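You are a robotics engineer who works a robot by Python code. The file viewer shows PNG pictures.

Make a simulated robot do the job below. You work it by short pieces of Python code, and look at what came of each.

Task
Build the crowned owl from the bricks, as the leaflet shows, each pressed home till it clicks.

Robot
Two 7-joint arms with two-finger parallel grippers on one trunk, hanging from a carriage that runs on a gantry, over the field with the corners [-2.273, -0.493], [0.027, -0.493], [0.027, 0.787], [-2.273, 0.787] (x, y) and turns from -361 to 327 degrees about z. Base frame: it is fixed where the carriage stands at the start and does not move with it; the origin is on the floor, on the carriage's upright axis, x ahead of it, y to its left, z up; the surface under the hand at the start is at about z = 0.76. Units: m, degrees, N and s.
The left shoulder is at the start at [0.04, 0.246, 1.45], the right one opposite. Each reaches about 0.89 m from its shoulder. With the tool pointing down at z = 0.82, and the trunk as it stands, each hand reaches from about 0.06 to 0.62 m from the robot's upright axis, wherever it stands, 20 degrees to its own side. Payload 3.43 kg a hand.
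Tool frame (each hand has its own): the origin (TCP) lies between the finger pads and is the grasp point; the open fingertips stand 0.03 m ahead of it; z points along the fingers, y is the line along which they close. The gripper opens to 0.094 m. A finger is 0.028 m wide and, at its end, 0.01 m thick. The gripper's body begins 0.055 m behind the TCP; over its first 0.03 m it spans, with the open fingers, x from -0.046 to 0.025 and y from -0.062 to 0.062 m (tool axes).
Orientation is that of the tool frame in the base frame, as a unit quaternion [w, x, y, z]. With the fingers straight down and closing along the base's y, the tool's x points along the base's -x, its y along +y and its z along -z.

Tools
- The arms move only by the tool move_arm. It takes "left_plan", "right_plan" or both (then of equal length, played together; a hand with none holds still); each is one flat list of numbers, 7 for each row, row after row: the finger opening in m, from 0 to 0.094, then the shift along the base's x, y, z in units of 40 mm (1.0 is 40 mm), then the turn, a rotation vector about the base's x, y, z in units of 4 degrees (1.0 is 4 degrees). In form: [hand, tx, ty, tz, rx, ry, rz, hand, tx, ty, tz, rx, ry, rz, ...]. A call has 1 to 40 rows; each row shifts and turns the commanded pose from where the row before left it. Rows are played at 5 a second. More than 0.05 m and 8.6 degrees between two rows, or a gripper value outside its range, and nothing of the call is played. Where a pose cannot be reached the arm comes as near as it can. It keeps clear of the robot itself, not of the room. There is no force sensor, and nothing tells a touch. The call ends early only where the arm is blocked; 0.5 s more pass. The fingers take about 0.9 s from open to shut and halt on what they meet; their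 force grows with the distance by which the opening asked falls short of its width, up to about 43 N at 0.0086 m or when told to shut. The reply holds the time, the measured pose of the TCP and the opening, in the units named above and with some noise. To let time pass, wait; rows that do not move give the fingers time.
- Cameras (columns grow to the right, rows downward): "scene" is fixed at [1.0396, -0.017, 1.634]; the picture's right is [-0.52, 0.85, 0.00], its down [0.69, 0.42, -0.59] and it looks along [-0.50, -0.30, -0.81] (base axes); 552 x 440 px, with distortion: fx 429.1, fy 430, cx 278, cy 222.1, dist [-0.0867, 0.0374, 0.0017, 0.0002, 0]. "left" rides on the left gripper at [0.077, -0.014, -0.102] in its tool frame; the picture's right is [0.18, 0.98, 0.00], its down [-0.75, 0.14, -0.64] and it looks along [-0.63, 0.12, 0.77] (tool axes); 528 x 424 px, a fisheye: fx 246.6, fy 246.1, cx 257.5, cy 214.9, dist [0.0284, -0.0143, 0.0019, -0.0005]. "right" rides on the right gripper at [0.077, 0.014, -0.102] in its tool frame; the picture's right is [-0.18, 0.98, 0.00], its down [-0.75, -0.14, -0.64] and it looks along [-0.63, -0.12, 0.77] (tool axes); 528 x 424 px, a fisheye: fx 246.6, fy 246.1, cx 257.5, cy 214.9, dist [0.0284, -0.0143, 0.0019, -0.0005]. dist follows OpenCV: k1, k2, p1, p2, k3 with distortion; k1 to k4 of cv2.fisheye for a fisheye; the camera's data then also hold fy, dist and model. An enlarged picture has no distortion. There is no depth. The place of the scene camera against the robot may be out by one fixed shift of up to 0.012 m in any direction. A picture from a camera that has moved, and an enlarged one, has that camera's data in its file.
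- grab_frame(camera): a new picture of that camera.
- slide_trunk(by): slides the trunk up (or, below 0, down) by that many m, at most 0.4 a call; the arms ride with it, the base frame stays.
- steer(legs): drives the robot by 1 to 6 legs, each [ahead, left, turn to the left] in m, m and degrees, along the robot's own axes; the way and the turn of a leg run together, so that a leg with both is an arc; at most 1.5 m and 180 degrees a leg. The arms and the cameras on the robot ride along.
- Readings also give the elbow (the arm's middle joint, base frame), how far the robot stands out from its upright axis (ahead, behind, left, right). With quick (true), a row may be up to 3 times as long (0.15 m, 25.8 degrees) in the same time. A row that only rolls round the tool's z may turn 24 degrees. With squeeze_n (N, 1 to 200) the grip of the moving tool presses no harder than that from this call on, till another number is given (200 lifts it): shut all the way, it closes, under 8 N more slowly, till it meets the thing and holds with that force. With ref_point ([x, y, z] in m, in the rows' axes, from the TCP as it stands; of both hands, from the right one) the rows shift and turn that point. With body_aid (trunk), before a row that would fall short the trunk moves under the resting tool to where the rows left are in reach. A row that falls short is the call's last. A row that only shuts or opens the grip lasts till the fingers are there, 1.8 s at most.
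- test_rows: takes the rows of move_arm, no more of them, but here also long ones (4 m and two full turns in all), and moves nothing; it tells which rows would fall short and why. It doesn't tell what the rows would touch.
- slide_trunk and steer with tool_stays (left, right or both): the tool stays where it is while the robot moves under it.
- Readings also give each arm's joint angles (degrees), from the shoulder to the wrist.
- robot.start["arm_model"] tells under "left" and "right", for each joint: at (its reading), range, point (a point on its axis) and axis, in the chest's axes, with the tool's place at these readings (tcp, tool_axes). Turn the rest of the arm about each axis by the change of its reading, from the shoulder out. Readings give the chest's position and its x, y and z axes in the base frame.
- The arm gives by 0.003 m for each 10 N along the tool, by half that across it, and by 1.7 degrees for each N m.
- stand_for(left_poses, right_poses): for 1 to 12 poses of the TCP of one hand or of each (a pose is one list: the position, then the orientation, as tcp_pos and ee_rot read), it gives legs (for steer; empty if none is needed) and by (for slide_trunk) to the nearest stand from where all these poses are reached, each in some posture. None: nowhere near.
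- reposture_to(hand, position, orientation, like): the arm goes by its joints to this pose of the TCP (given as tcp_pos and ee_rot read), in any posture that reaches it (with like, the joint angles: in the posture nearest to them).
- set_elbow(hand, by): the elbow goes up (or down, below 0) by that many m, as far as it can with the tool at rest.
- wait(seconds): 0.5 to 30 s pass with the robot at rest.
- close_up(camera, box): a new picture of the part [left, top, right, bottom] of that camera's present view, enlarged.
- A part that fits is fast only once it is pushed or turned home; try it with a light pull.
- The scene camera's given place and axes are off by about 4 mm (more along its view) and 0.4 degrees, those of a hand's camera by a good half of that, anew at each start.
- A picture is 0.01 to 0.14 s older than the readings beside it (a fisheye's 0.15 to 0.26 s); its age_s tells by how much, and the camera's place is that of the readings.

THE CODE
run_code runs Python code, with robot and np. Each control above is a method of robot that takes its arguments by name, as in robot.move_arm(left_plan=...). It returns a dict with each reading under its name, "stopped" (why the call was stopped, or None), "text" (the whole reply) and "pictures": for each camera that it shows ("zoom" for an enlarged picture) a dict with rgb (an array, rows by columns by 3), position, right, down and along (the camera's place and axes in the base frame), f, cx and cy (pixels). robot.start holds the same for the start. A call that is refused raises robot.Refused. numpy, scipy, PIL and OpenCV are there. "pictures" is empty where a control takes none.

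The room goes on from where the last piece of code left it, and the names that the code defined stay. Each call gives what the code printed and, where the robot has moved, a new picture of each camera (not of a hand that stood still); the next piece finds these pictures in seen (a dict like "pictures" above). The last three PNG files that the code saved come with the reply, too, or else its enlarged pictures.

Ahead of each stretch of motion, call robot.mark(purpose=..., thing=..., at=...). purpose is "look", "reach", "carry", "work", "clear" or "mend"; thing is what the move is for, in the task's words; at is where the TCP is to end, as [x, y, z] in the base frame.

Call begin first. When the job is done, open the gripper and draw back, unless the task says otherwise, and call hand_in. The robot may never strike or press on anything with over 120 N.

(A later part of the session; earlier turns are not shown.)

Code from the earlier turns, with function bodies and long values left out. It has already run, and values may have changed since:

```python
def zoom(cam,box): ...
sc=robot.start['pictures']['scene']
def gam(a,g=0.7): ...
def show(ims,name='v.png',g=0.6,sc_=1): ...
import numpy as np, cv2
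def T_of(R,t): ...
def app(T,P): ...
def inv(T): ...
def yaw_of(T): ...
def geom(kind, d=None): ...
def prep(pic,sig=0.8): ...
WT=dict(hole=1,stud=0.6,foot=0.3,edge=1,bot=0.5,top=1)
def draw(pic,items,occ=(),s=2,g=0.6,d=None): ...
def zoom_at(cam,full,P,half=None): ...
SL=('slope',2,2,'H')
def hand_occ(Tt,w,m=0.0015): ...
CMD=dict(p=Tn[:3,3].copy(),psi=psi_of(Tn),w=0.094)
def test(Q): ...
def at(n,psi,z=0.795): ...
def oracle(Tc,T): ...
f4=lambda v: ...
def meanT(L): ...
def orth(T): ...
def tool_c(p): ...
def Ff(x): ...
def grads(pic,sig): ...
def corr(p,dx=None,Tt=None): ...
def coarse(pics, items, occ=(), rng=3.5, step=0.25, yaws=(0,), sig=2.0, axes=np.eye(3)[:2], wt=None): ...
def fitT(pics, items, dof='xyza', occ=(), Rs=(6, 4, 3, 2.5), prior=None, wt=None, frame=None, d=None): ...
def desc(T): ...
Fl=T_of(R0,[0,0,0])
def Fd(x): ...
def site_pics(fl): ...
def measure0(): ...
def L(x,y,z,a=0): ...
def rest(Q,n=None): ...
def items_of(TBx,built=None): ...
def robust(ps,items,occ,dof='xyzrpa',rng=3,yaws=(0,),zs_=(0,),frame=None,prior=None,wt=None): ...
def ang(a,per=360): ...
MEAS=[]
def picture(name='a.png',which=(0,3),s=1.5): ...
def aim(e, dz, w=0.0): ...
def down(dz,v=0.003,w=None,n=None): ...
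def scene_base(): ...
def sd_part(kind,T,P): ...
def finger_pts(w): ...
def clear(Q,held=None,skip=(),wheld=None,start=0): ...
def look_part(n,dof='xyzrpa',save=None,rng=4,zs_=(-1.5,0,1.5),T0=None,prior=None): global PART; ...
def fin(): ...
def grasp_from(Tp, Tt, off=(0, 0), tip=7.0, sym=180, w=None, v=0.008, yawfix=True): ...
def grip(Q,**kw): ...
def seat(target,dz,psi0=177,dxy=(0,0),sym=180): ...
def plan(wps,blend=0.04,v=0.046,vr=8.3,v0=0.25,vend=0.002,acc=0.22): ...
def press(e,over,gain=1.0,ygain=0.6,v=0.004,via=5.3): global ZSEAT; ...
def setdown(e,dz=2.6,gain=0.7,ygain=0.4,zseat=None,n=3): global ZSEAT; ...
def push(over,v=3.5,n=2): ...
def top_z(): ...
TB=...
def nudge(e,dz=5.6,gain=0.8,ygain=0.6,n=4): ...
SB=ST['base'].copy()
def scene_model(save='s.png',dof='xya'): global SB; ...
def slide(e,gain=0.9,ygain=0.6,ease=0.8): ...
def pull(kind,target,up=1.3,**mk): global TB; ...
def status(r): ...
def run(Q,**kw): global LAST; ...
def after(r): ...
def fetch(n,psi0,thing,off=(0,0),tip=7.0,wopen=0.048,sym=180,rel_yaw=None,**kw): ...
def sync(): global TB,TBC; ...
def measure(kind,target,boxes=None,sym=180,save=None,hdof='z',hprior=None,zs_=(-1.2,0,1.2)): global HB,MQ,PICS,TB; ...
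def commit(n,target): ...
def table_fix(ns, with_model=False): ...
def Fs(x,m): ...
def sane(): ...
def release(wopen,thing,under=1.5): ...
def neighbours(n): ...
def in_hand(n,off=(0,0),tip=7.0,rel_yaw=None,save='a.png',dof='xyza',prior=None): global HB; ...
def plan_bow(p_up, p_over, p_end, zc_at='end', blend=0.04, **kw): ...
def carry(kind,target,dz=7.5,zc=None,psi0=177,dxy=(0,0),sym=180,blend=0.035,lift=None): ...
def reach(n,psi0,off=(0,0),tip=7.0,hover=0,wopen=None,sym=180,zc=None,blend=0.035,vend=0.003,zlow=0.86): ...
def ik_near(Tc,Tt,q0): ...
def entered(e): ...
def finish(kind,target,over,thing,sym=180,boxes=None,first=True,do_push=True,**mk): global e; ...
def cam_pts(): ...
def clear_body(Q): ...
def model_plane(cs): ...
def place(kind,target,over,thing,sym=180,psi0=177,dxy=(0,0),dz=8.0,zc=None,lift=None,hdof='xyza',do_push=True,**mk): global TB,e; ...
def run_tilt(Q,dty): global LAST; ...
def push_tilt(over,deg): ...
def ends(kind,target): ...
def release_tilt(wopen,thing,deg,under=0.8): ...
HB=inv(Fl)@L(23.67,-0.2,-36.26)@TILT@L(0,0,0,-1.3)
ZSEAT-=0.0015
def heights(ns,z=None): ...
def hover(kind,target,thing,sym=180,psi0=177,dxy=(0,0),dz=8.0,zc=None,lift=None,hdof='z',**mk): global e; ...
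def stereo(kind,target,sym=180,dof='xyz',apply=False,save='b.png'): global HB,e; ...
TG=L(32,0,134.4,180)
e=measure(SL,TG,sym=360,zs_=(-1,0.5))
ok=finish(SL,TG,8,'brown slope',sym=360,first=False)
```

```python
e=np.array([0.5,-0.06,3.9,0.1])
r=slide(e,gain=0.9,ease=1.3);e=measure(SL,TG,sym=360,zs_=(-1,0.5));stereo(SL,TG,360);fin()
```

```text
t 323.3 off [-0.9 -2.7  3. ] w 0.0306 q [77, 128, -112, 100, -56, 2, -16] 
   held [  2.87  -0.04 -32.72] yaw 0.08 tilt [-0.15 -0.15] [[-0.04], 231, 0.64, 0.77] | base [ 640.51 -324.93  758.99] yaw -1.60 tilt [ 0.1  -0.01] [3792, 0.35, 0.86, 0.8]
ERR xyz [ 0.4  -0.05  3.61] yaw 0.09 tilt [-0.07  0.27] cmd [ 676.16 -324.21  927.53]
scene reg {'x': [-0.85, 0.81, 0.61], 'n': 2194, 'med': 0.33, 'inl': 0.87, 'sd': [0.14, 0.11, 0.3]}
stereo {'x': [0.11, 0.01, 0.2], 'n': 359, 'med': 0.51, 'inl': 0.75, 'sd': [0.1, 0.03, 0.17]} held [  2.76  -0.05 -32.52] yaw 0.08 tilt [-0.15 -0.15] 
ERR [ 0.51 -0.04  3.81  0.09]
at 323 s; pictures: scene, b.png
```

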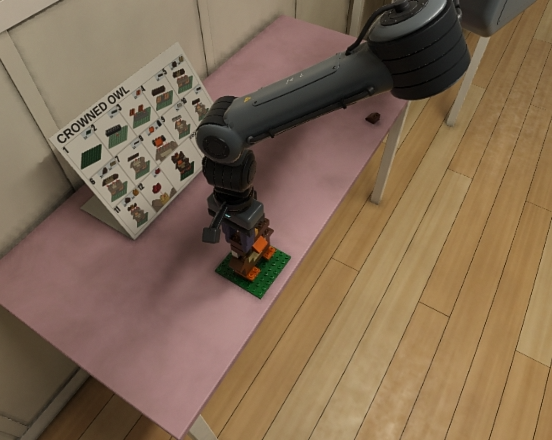

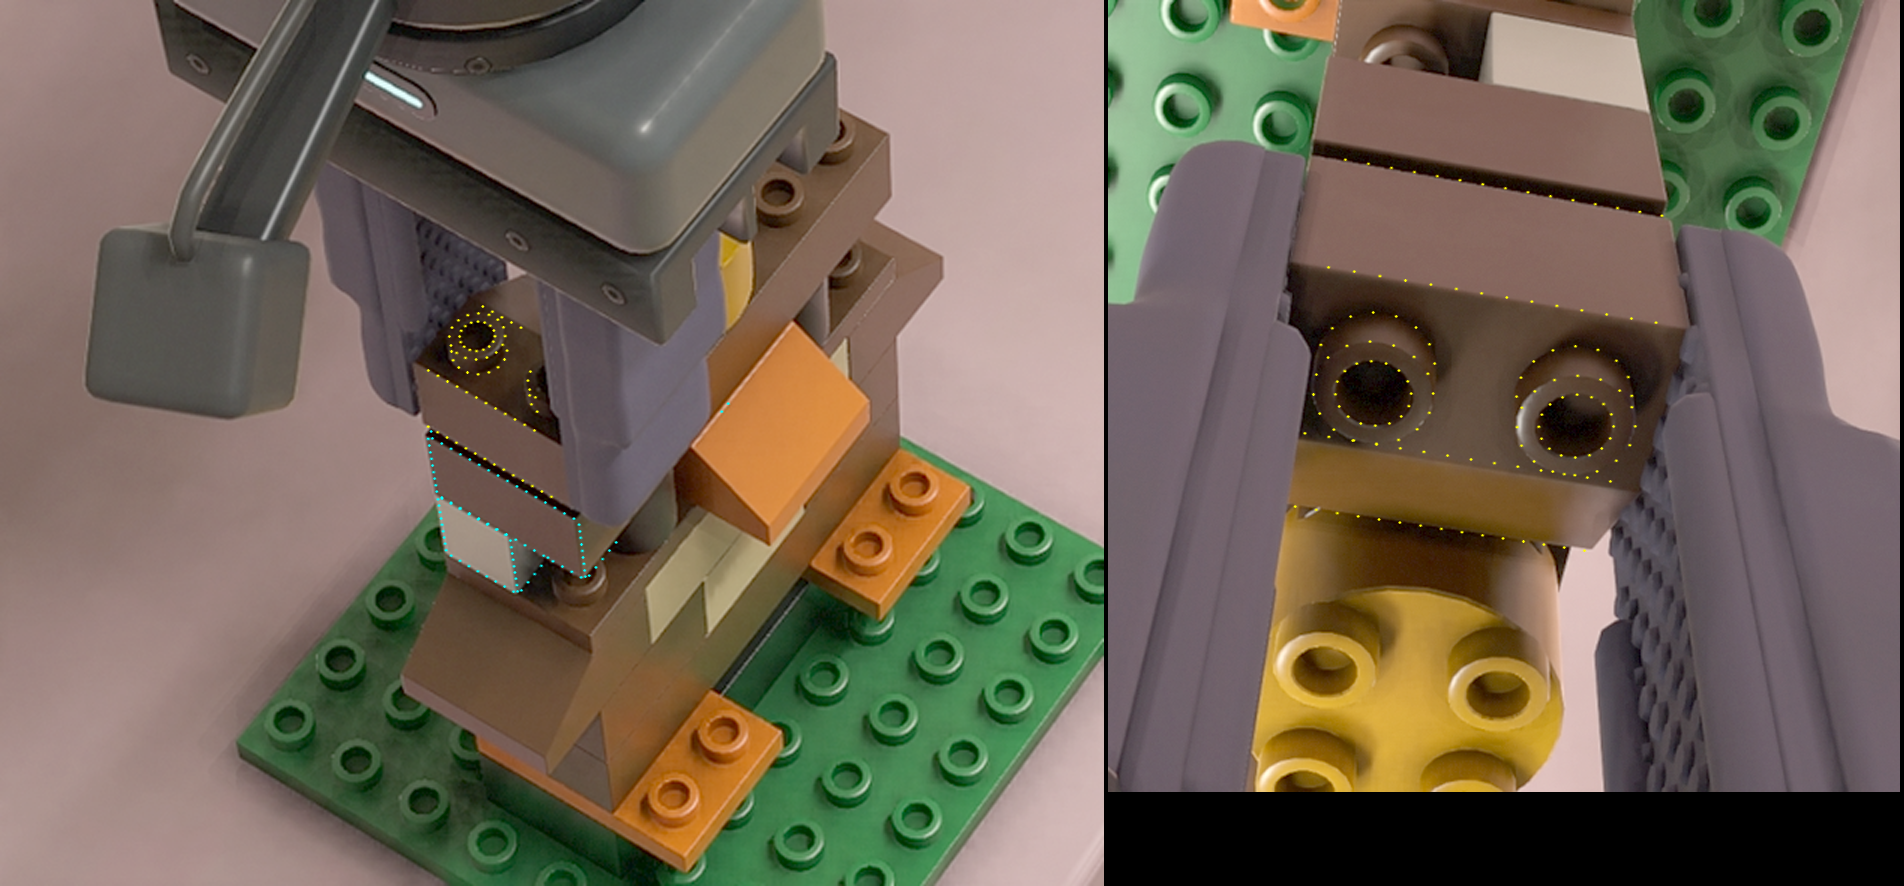

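```python
r=push(8,n=3);e=measure(SL,TG,sym=360,zs_=(-1,0.5));picture();stereo(SL,TG,360);fin()
```

```text
t 324.8 off [-0.7 -1.  10.6] w 0.0306 q [77, 127, -113, 100, -56, 2, -16] 
   held [  2.87  -0.04 -32.73] yaw 0.08 tilt [-0.15 -0.15] [[-0.05], 229, 0.65, 0.79] | base [ 639.98 -324.36  759.32] yaw -1.64 tilt [ 0.35 -0.02] [3762, 0.37, 0.87, 0.79]
ERR xyz [ 0.41 -0.1   0.43] yaw 0.09 tilt [0.01 0.14] cmd [ 676.16 -324.21  916.63]
scene reg {'x': [-0.77, 0.76, 0.56], 'n': 2126, 'med': 0.34, 'inl': 0.83, 'sd': [0.14, 0.11, 0.3]}
stereo {'x': [0.39, 0.06, 0.56], 'n': 358, 'med': 0.78, 'inl': 0.61, 'sd': [0.11, 0.04, 0.18]} held [  2.48  -0.09 -32.17] yaw 0.08 tilt [-0.15 -0.15] 
ERR [ 0.8  -0.04  0.99  0.09]
at 325 s; pictures: scene, left, a.png, b.png
```

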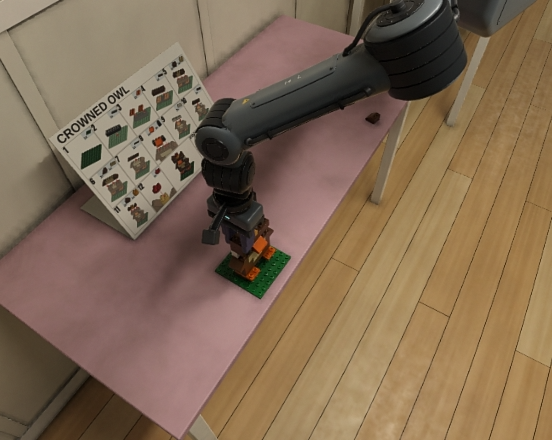

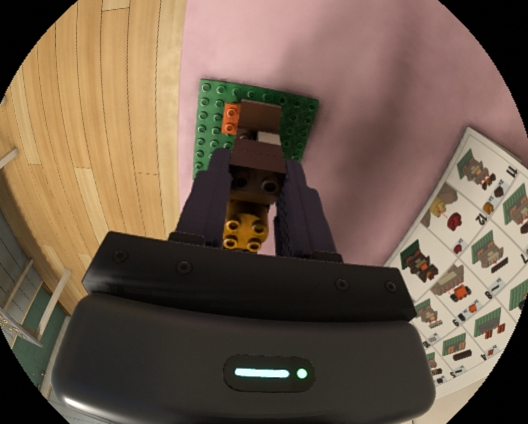

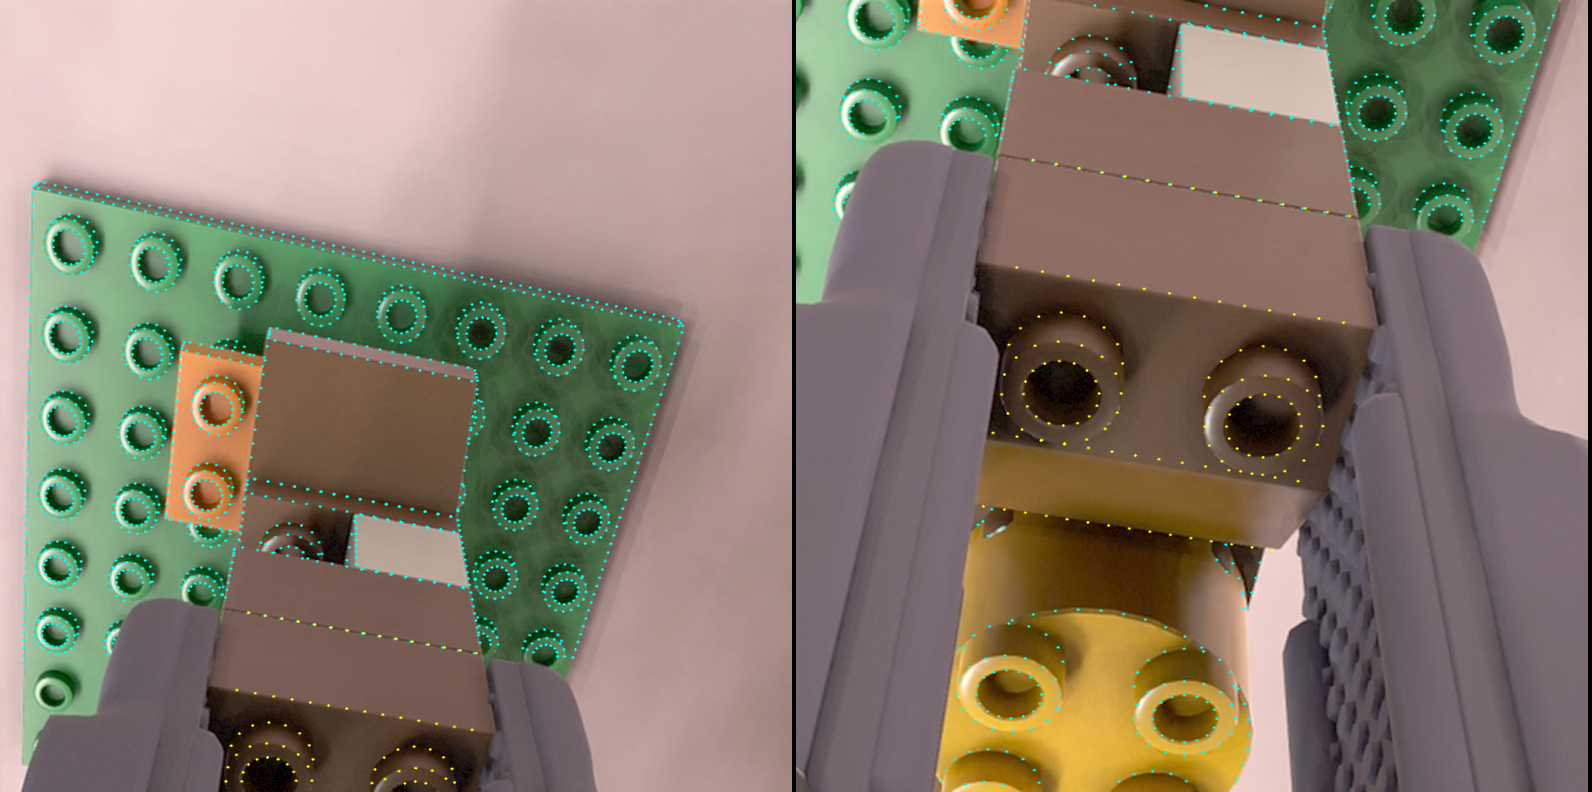

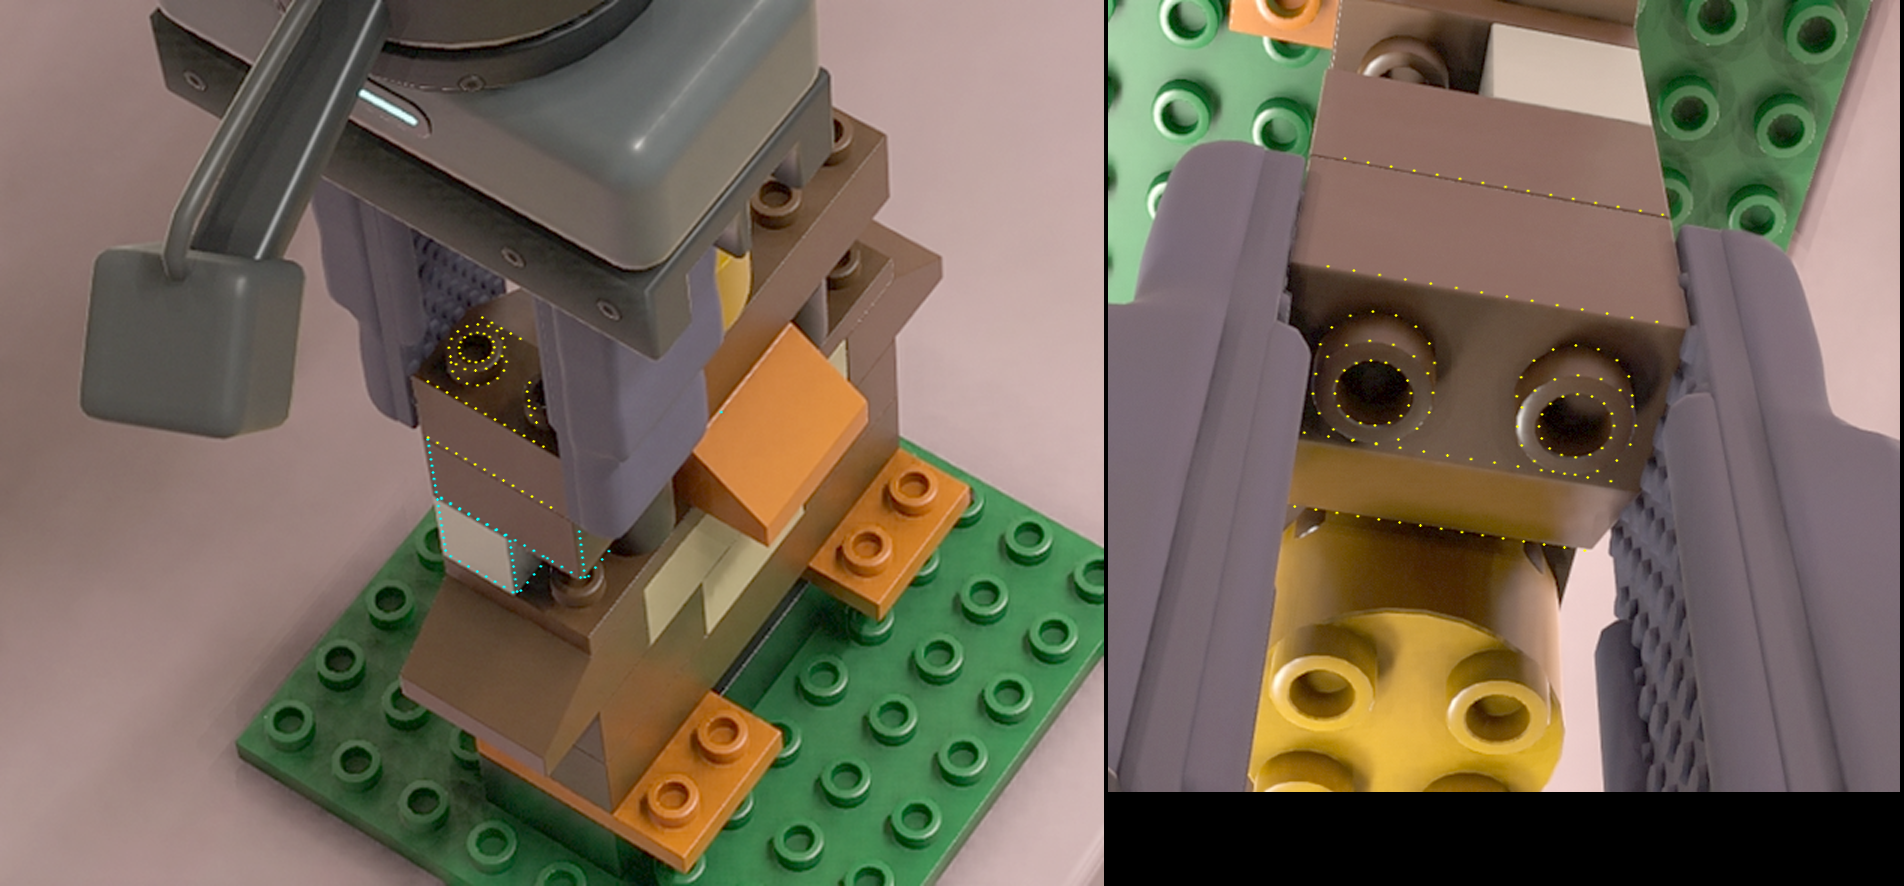

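```python
z=zoom('left',[215,105,303,193]);z2=zoom_at('scene',sc,app(SB,[0.045,0,0.125]))
show([cv2.resize(gam(z['rgb'],0.6),None,fx=2,fy=2,interpolation=cv2.INTER_CUBIC),cv2.resize(gam(z2['rgb'],0.5)[100:360,150:400],None,fx=4,fy=4,interpolation=cv2.INTER_CUBIC)],'a.png',g=1)
fin()
```

```text
at 325 s; pictures: none, as the robot has not moved
```

View a.png

```text
The path a.png is not an absolute path, it should start with `/`. Maybe you meant /a.png?
```

```python
import os,time
print(os.getcwd(),os.path.getmtime('a.png'),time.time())
show([cv2.resize(gam(z['rgb'],0.6),None,fx=2,fy=2,interpolation=cv2.INTER_CUBIC),cv2.resize(gam(z2['rgb'],0.5)[100:360,150:400],None,fx=4,fy=4,interpolation=cv2.INTER_CUBIC)],'seam.png',g=1);fin()
```

```text
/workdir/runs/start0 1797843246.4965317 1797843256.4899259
at 325 s; pictures: none, as the robot has not moved
```

View /workdir/runs/start0/seam.png

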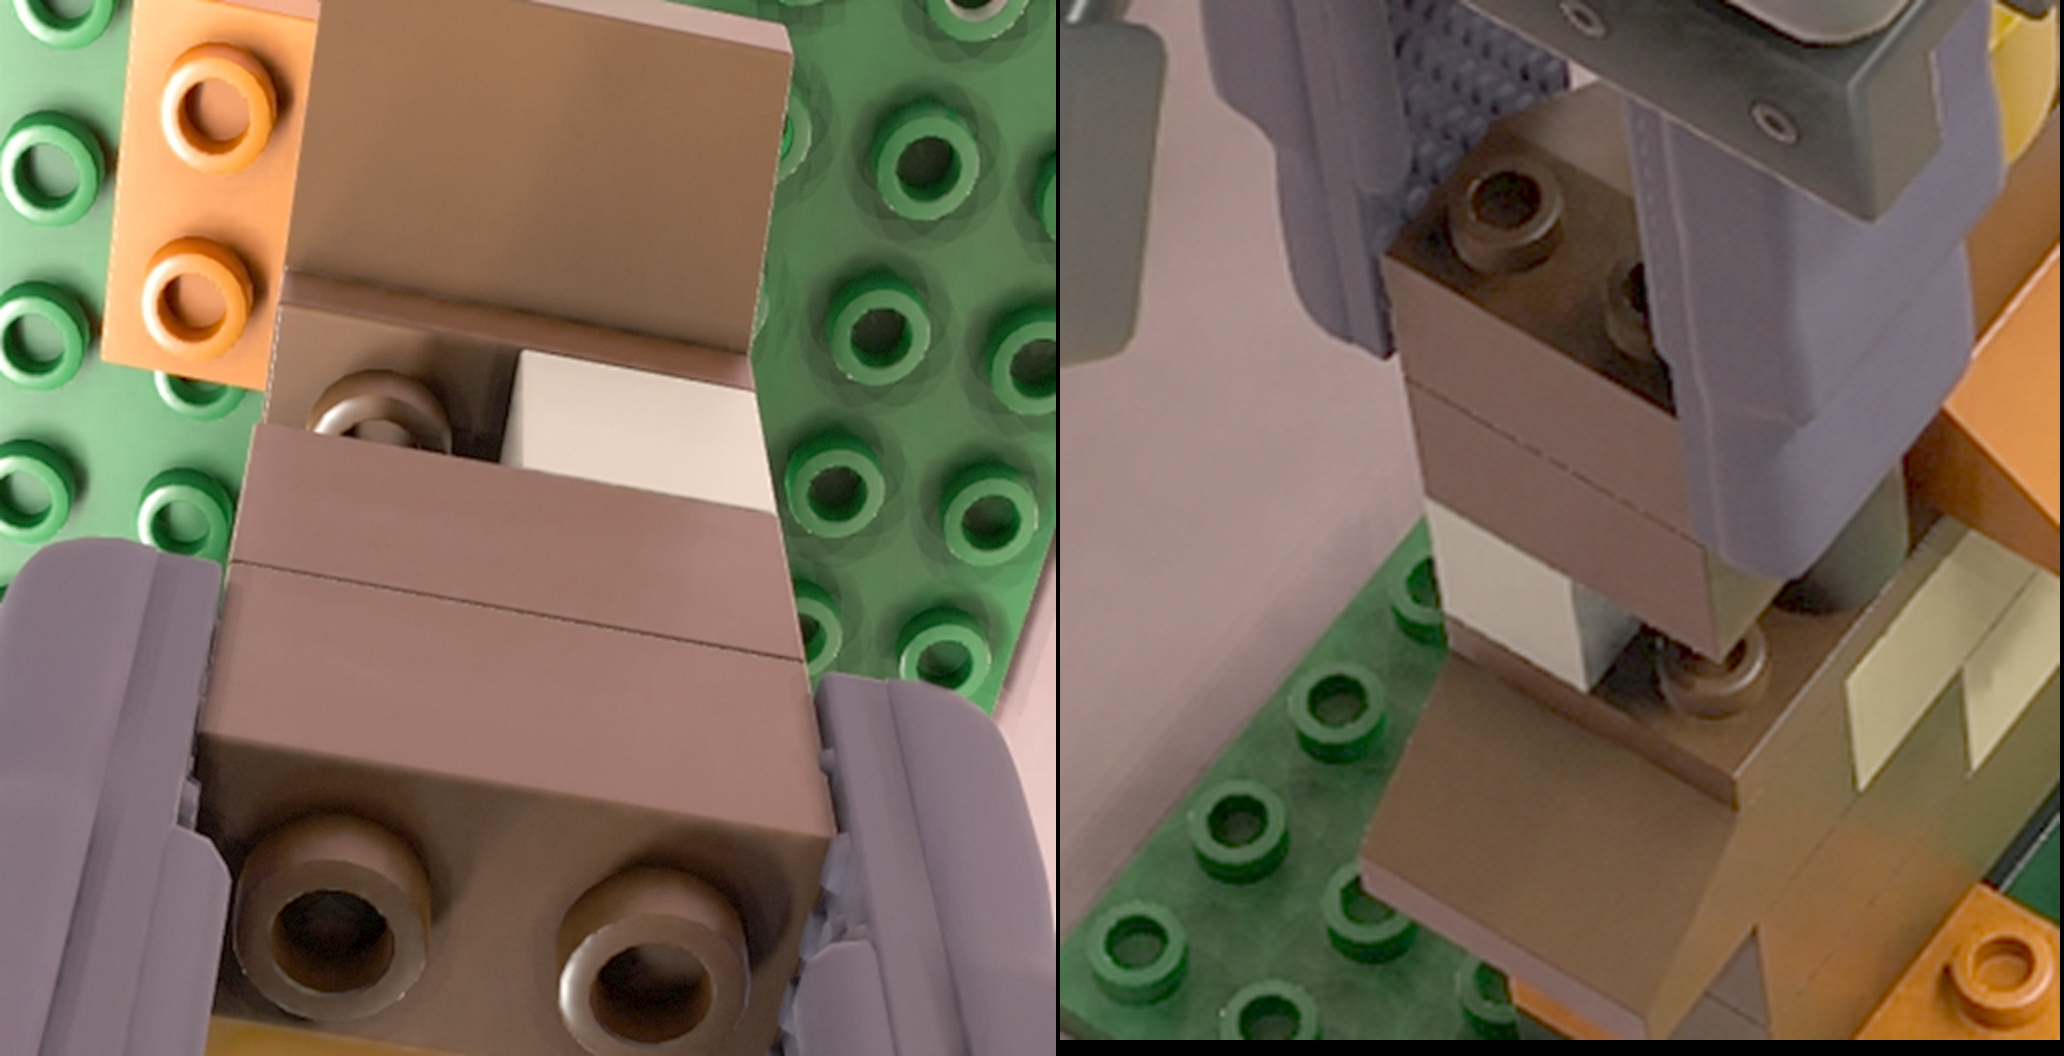

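```python
robot.mark(purpose='work',thing='brown slope',at=[*map(float,CMD['p'][:2]),float(ZSEAT+0.003)])
e=pull(SL,TG,up=3.0,sym=360)
z=zoom_at('scene',sc,app(SB,[0,0,0.06]),half=54);G,i=fitT([z],items_of(SB),'xyz',hand_occ(SB@inv(TB)@MEAS[-1]['Tt'],0.031),Rs=(6,4,3,2));print(i)
picture();fin()
```

```text
t 325.9 off [-0.5 -1.3  0.2] w 0.0306 q [77, 127, -113, 100, -56, 2, -16] 
   held [  2.87  -0.04 -32.73] yaw 0.08 tilt [-0.15 -0.15] [[-0.05], 232, 0.62, 0.76] | base [ 640.74 -325.09  758.62] yaw -1.61 tilt [ 0.17 -0.  ] [3752, 0.35, 0.86, 0.77]
ERR xyz [ 0.36 -0.08  0.47] yaw 0.10 tilt [-0.07  0.17] cmd [ 676.16 -324.21  927.63]
pull: model rose about -0.7 mm, gap 0.47
{'x': [-0.92, 0.74, 0.74], 'n': 2577, 'med': 0.3, 'inl': 0.92, 'sd': [0.14, 0.11, 0.31]}
at 326 s; pictures: scene, a.png
```

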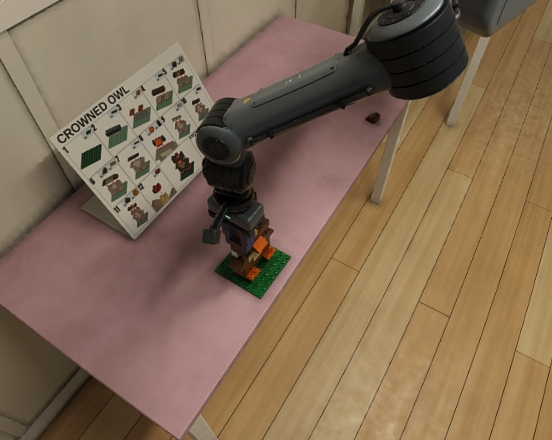

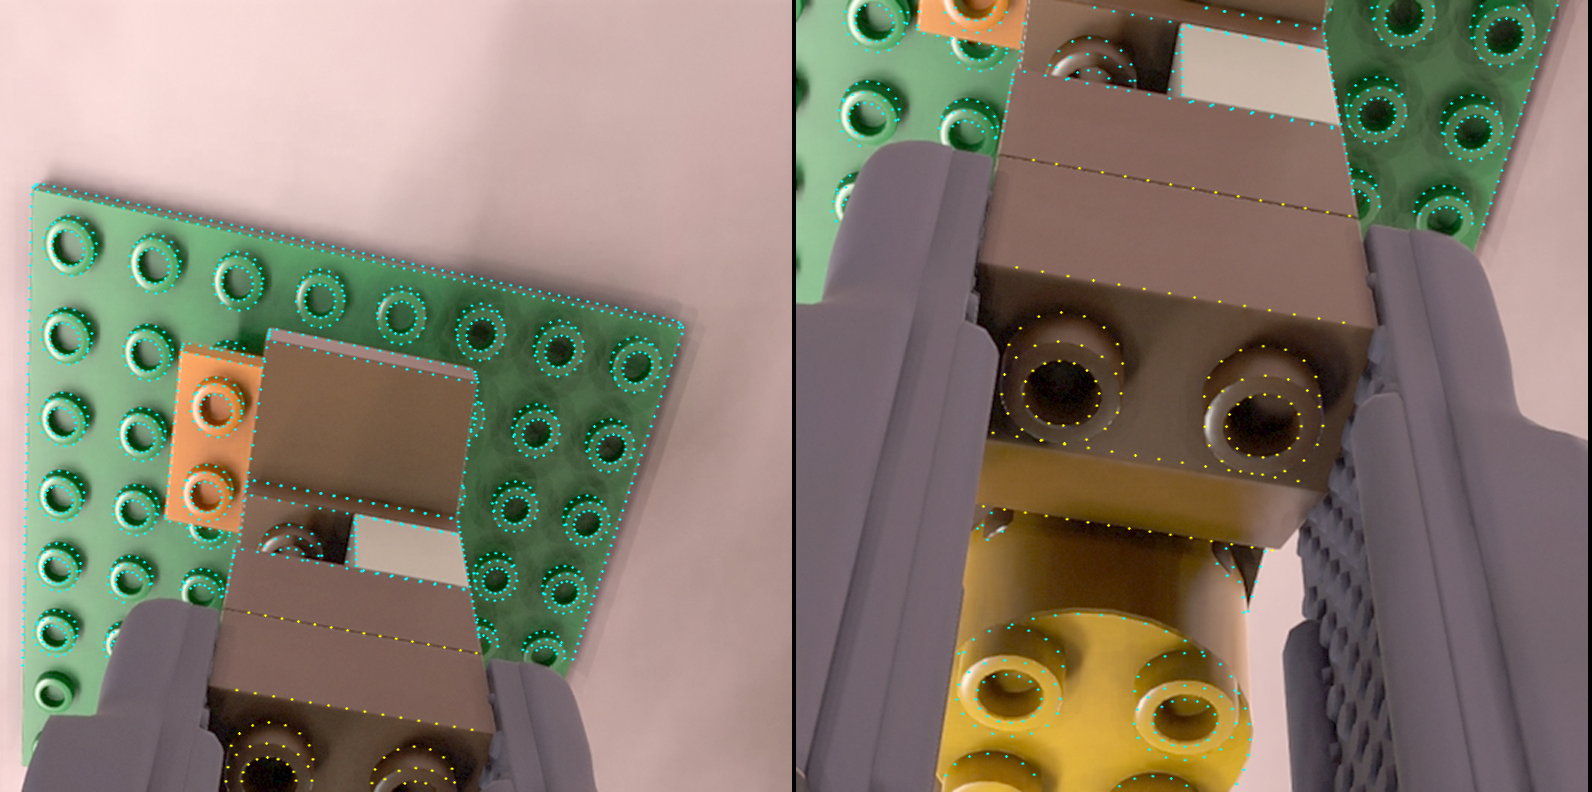

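```python
e=pull(SL,TG,up=5.0,sym=360)
z=zoom_at('scene',sc,app(SB,[0,0,0.06]),half=54);G,i=fitT([z],items_of(SB),'xyz',hand_occ(SB@inv(TB)@MEAS[-1]['Tt'],0.031),Rs=(6,4,3,2));print(i)
```

```text
t 326.8 off [-1.3 -2.7 -0.2] w 0.0306 q [76, 127, -112, 100, -56, 2, -16] 
   held [  2.87  -0.04 -32.73] yaw 0.08 tilt [-0.15 -0.15] [[-0.05], 229, 0.63, 0.79] | base [ 641.25 -325.86  761.51] yaw -1.62 tilt [-0.1   0.14] [3757, 0.36, 0.87, 0.78]
ERR xyz [ 0.35 -0.1   0.47] yaw 0.10 tilt [-0.07  0.14] cmd [ 676.16 -324.21  929.63]
pull: model rose about 2.2 mm, gap 0.47
{'x': [3.53, 2.88, 9.53], 'n': 2439, 'med': 0.8, 'inl': 0.59, 'sd': [0.19, 0.14, 0.4]}
at 327 s; pictures: scene, 1222_zoom.png, 1223_zoom.png, 1224_zoom.png
```

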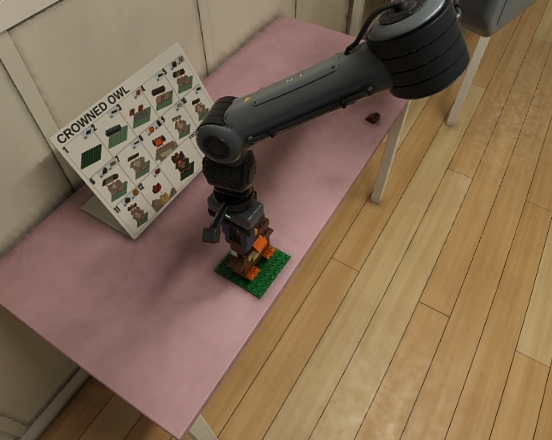

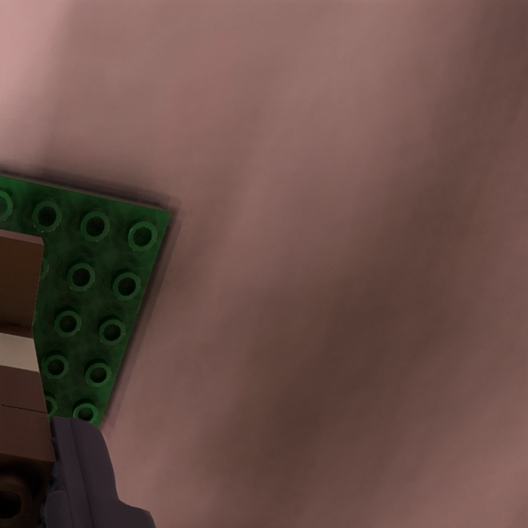

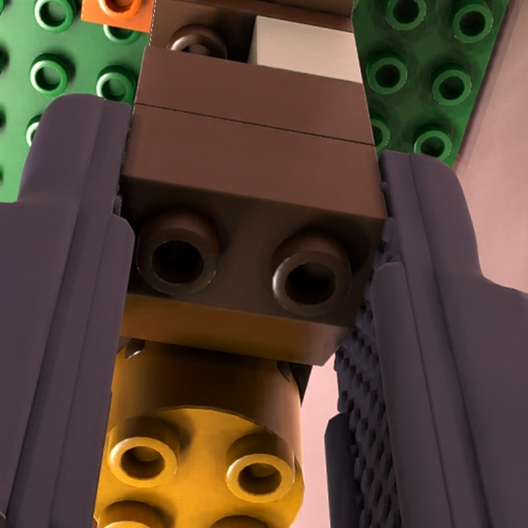

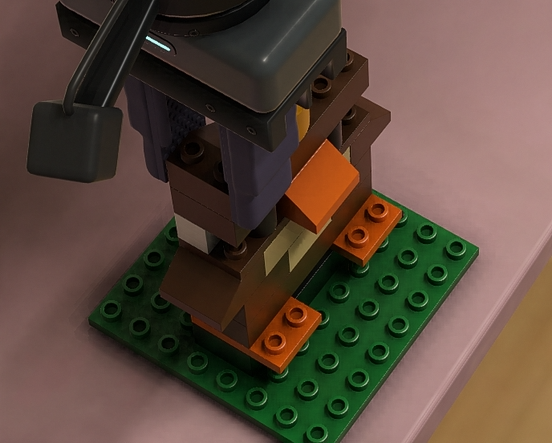

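```python
commit('sl3',TG);release(0.046,'brown slope',under=0.5)
fetch('sl4',79,'brown slope',off=(-2.5,0),tip=4.5,rel_yaw=180)
fin()
```

```text
t 327.9 off [ 0.6 -4.8  0.4] w 0.0456 q [77, 126, -113, 100, -55, 2, -16] 
clear [(8.3, 'f', 'sl4', 20.9), (11.4, 'f', 'sl3', 1.5), (11.6, 'f', 'yel', 3.3), (23.3, 'f', 'brB', 4.3), (42.0, 'f', 'w2', 4.3)]
21 rows: every row is in reach
t 333.4 off [-1.2 -2.1  1.2] w 0.0308 q [65, 6, -126, 114, -64, -37, 20] 
sl4 [  23.82 -294.89  759.75] yaw -101.40 tilt [ 0.27 -0.16] {'n': 149, 'med': 0.58, 'inl': 0.73, 'score': 0.79, 'sd': [0.1, 0.03, 0.16, 2.01]} 
   vs map [-1.5  1.   0.1]  in tool [ -0.09  -0.13 -35.23] yaw 179.81 tilt [-0.15 -0.15]
   neighbours []
scene: base moved [-4.96 -0.57  0.  ] yaw 1.25 -> [ 639.4 -325.6  759.7] {'n': 3316, 'med': 0.36, 'inl': 0.85}
at 333 s; pictures: scene, left, a.png
```

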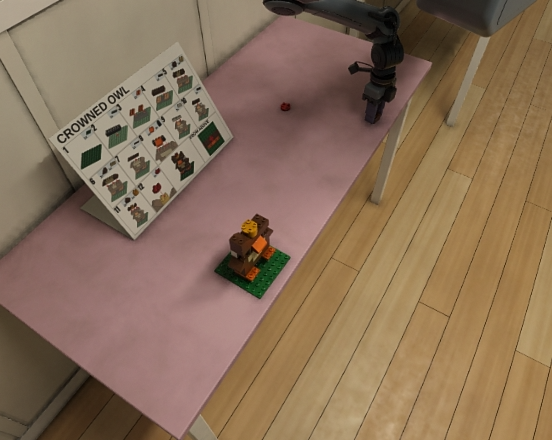

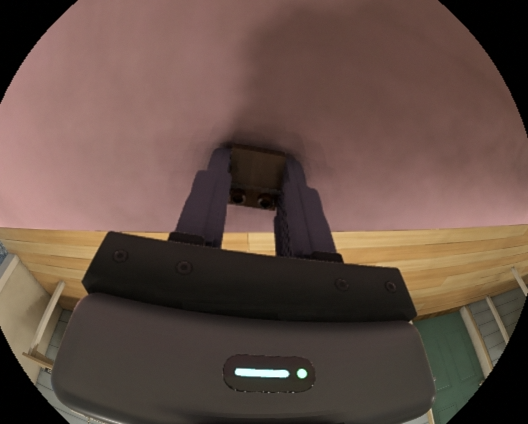

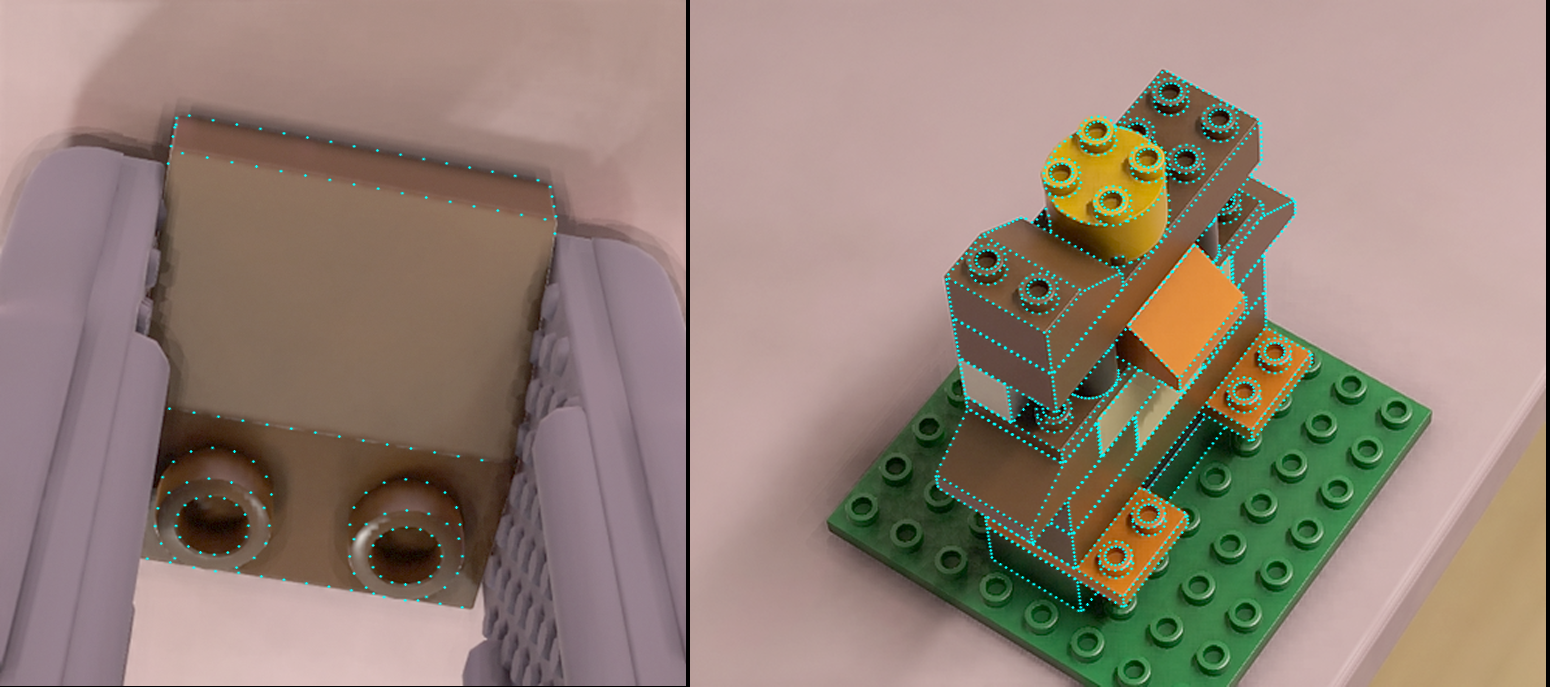

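```python
TG=L(-32,0,134.4,0);BOX=([200,10,330,140],[120,30,250,160],[275,45,405,175],[205,115,315,225])
ok=hover(SL,TG,'brown slope',sym=360,dxy=(-2.6,0.8),dz=8.0)
if ok:
    picture();stereo(SL,TG,360)
fin()
```

```text
clear [(3.3, 'h', 'yel', 18.8), (3.5, 'h', 'brB', 20.0), (9.0, 'f', 'brB', 20.0), (9.7, 'f', 'yel', 19.8), (22.6, 'h', 'r1b', 20.0)]
camera/body clear (np.float64(75.3), 'yel', np.float64(19.7))
20 rows: every row is in reach
t 338.3 off [-0.  -2.4  1.1] w 0.0308 q [82, 133, -112, 115, -62, -6, -9] 
   held [ -0.09  -0.13 -35.14] yaw 179.81 tilt [-0.15 -0.15] [[0.09], 146, 0.47, 0.79] | base [ 638.07 -326.31  758.41] yaw -1.69 tilt [0.17 0.01] [3948, 0.37, 0.86, 0.79]
ERR xyz [-4.5   0.14  9.31] yaw -0.24 tilt [0.01 0.24] cmd [ 604.7  -323.9   936.83]
scene reg {'x': [1.65, 0.89, 2.84], 'n': 1582, 'med': 0.44, 'inl': 0.85, 'sd': [0.19, 0.15, 0.37]}
stereo {'x': [-0.1, -0.11, -0.2], 'n': 300, 'med': 0.59, 'inl': 0.76, 'sd': [0.09, 0.03, 0.14]} held [  0.01  -0.02 -35.34] yaw 179.81 tilt [-0.15 -0.15] 
ERR [-4.6   0.03  9.11 -0.24]
at 338 s; pictures: scene, left, a.png, b.png
```

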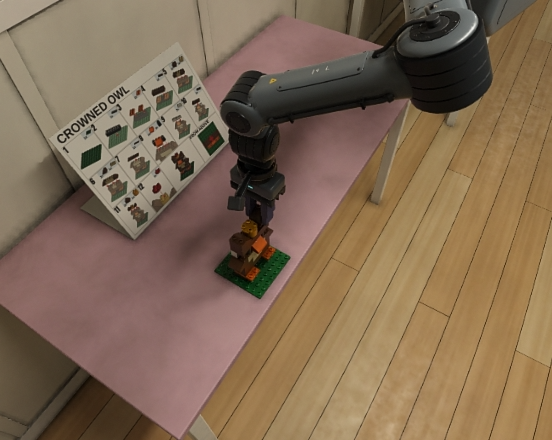

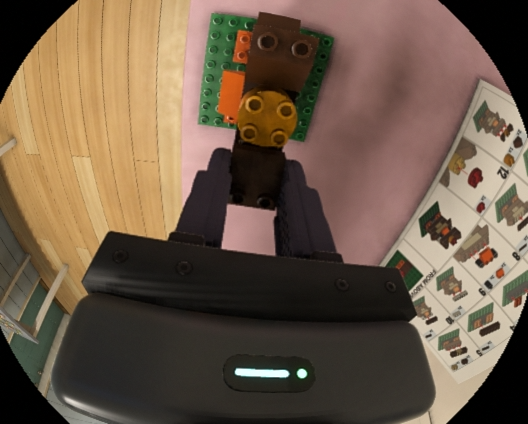

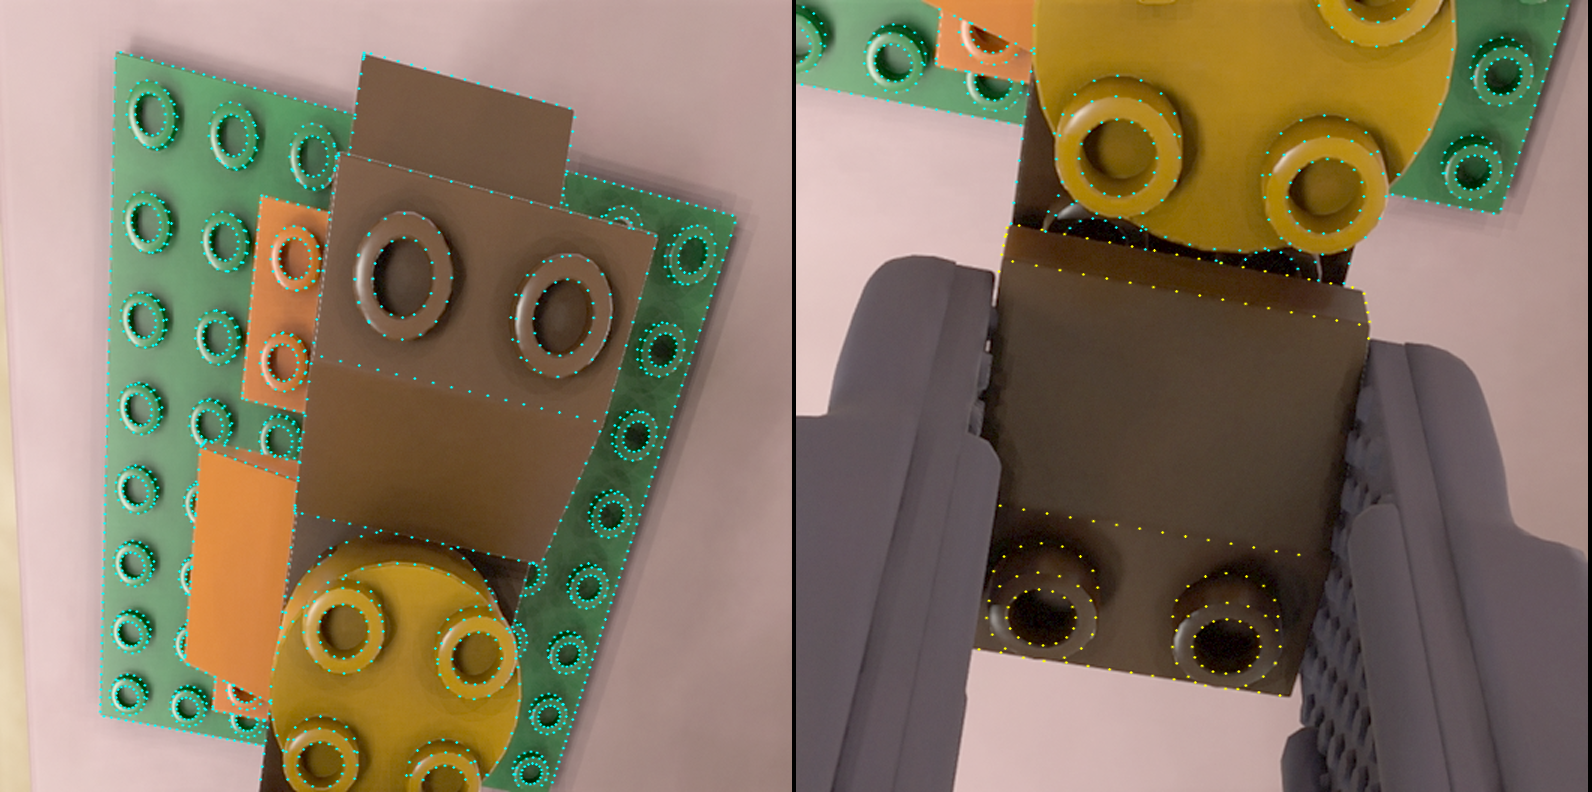

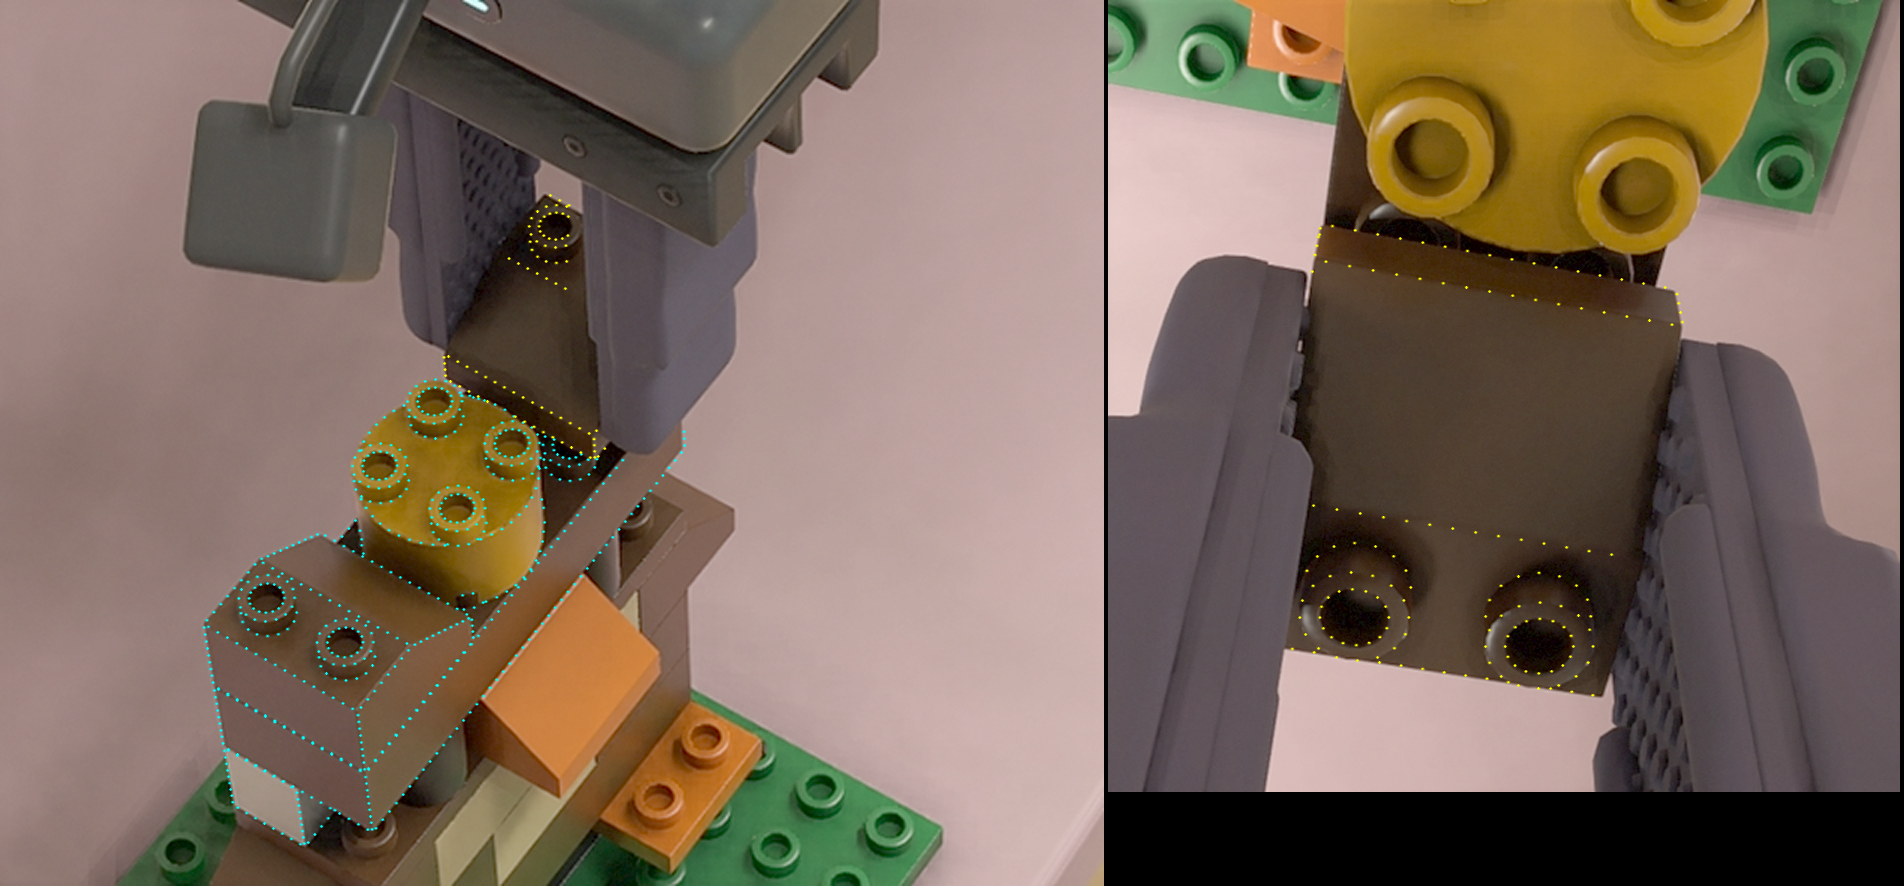

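```python
ok=finish(SL,TG,8,'brown slope',sym=360)
stereo(SL,TG,360);fin()
```

```text
t 339.6 off [-1.1 -2.7  1.3] w 0.0308 q [82, 132, -113, 114, -62, -6, -9] 
   held [ -0.09  -0.13 -35.14] yaw 179.81 tilt [-0.15 -0.15] [[0.09], 98, 0.49, 0.79] | base [ 639.45 -325.36  759.76] yaw -1.60 tilt [ 0.17 -0.04] [3913, 0.38, 0.84, 0.8]
ERR xyz [-0.58 -0.8   6.04] yaw 0.28 tilt [0.   0.23] cmd [ 608.3  -324.11  933.42]
t 341.1 off [-0.6 -2.5  3.1] w 0.0308 q [82, 132, -113, 114, -62, -6, -9] 
   held [ -0.09  -0.13 -35.15] yaw 179.81 tilt [-0.15 -0.15] [[0.09], 95, 0.47, 0.83] | base [ 639.31 -325.08  759.28] yaw -1.68 tilt [0.24 0.05] [3898, 0.38, 0.85, 0.8]
ERR xyz [-0.55 -0.54  4.38] yaw 0.31 tilt [-0.06  0.11] cmd [ 608.75 -323.52  930.27]
t 342.6 off [-0.6 -3.6  1.6] w 0.0308 q [82, 132, -113, 113, -61, -6, -9] 
   held [ -0.09  -0.13 -35.13] yaw 179.81 tilt [-0.15 -0.15] [[0.1], 98, 0.45, 0.8] | base [ 640.04 -326.14  759.36] yaw -1.64 tilt [ 0.15 -0.02] [3908, 0.39, 0.85, 0.82]
ERR xyz [ 0.16 -0.02  3.71] yaw -0.20 tilt [0.06 0.2 ] cmd [ 609.26 -323.06  930.27]
t 344.1 off [-0.8 -2.4  8.8] w 0.0308 q [83, 132, -114, 113, -61, -7, -9] 
   held [ -0.09  -0.13 -35.13] yaw 179.81 tilt [-0.15 -0.15] [[0.1], 96, 0.47, 0.86] | base [ 639.97 -325.13  759.07] yaw -1.70 tilt [ 0.11 -0.09] [3854, 0.38, 0.84, 0.82]
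ERR xyz [ 0.17 -0.03  0.14] yaw -0.17 tilt [-0.09  0.12] cmd [ 609.26 -323.06  919.37]
SEATED
scene reg {'x': [1.97, 0.61, 2.99], 'n': 1534, 'med': 0.44, 'inl': 0.84, 'sd': [0.19, 0.15, 0.37]}
stereo {'x': [0.14, -0.07, 0.13], 'n': 214, 'med': 0.48, 'inl': 0.83, 'sd': [0.14, 0.04, 0.19]} held [ -0.23  -0.05 -35.  ] yaw 179.81 tilt [-0.15 -0.15] 
ERR [ 0.31 -0.1   0.27 -0.17]
at 344 s; pictures: scene, left, a.png, b.png
```

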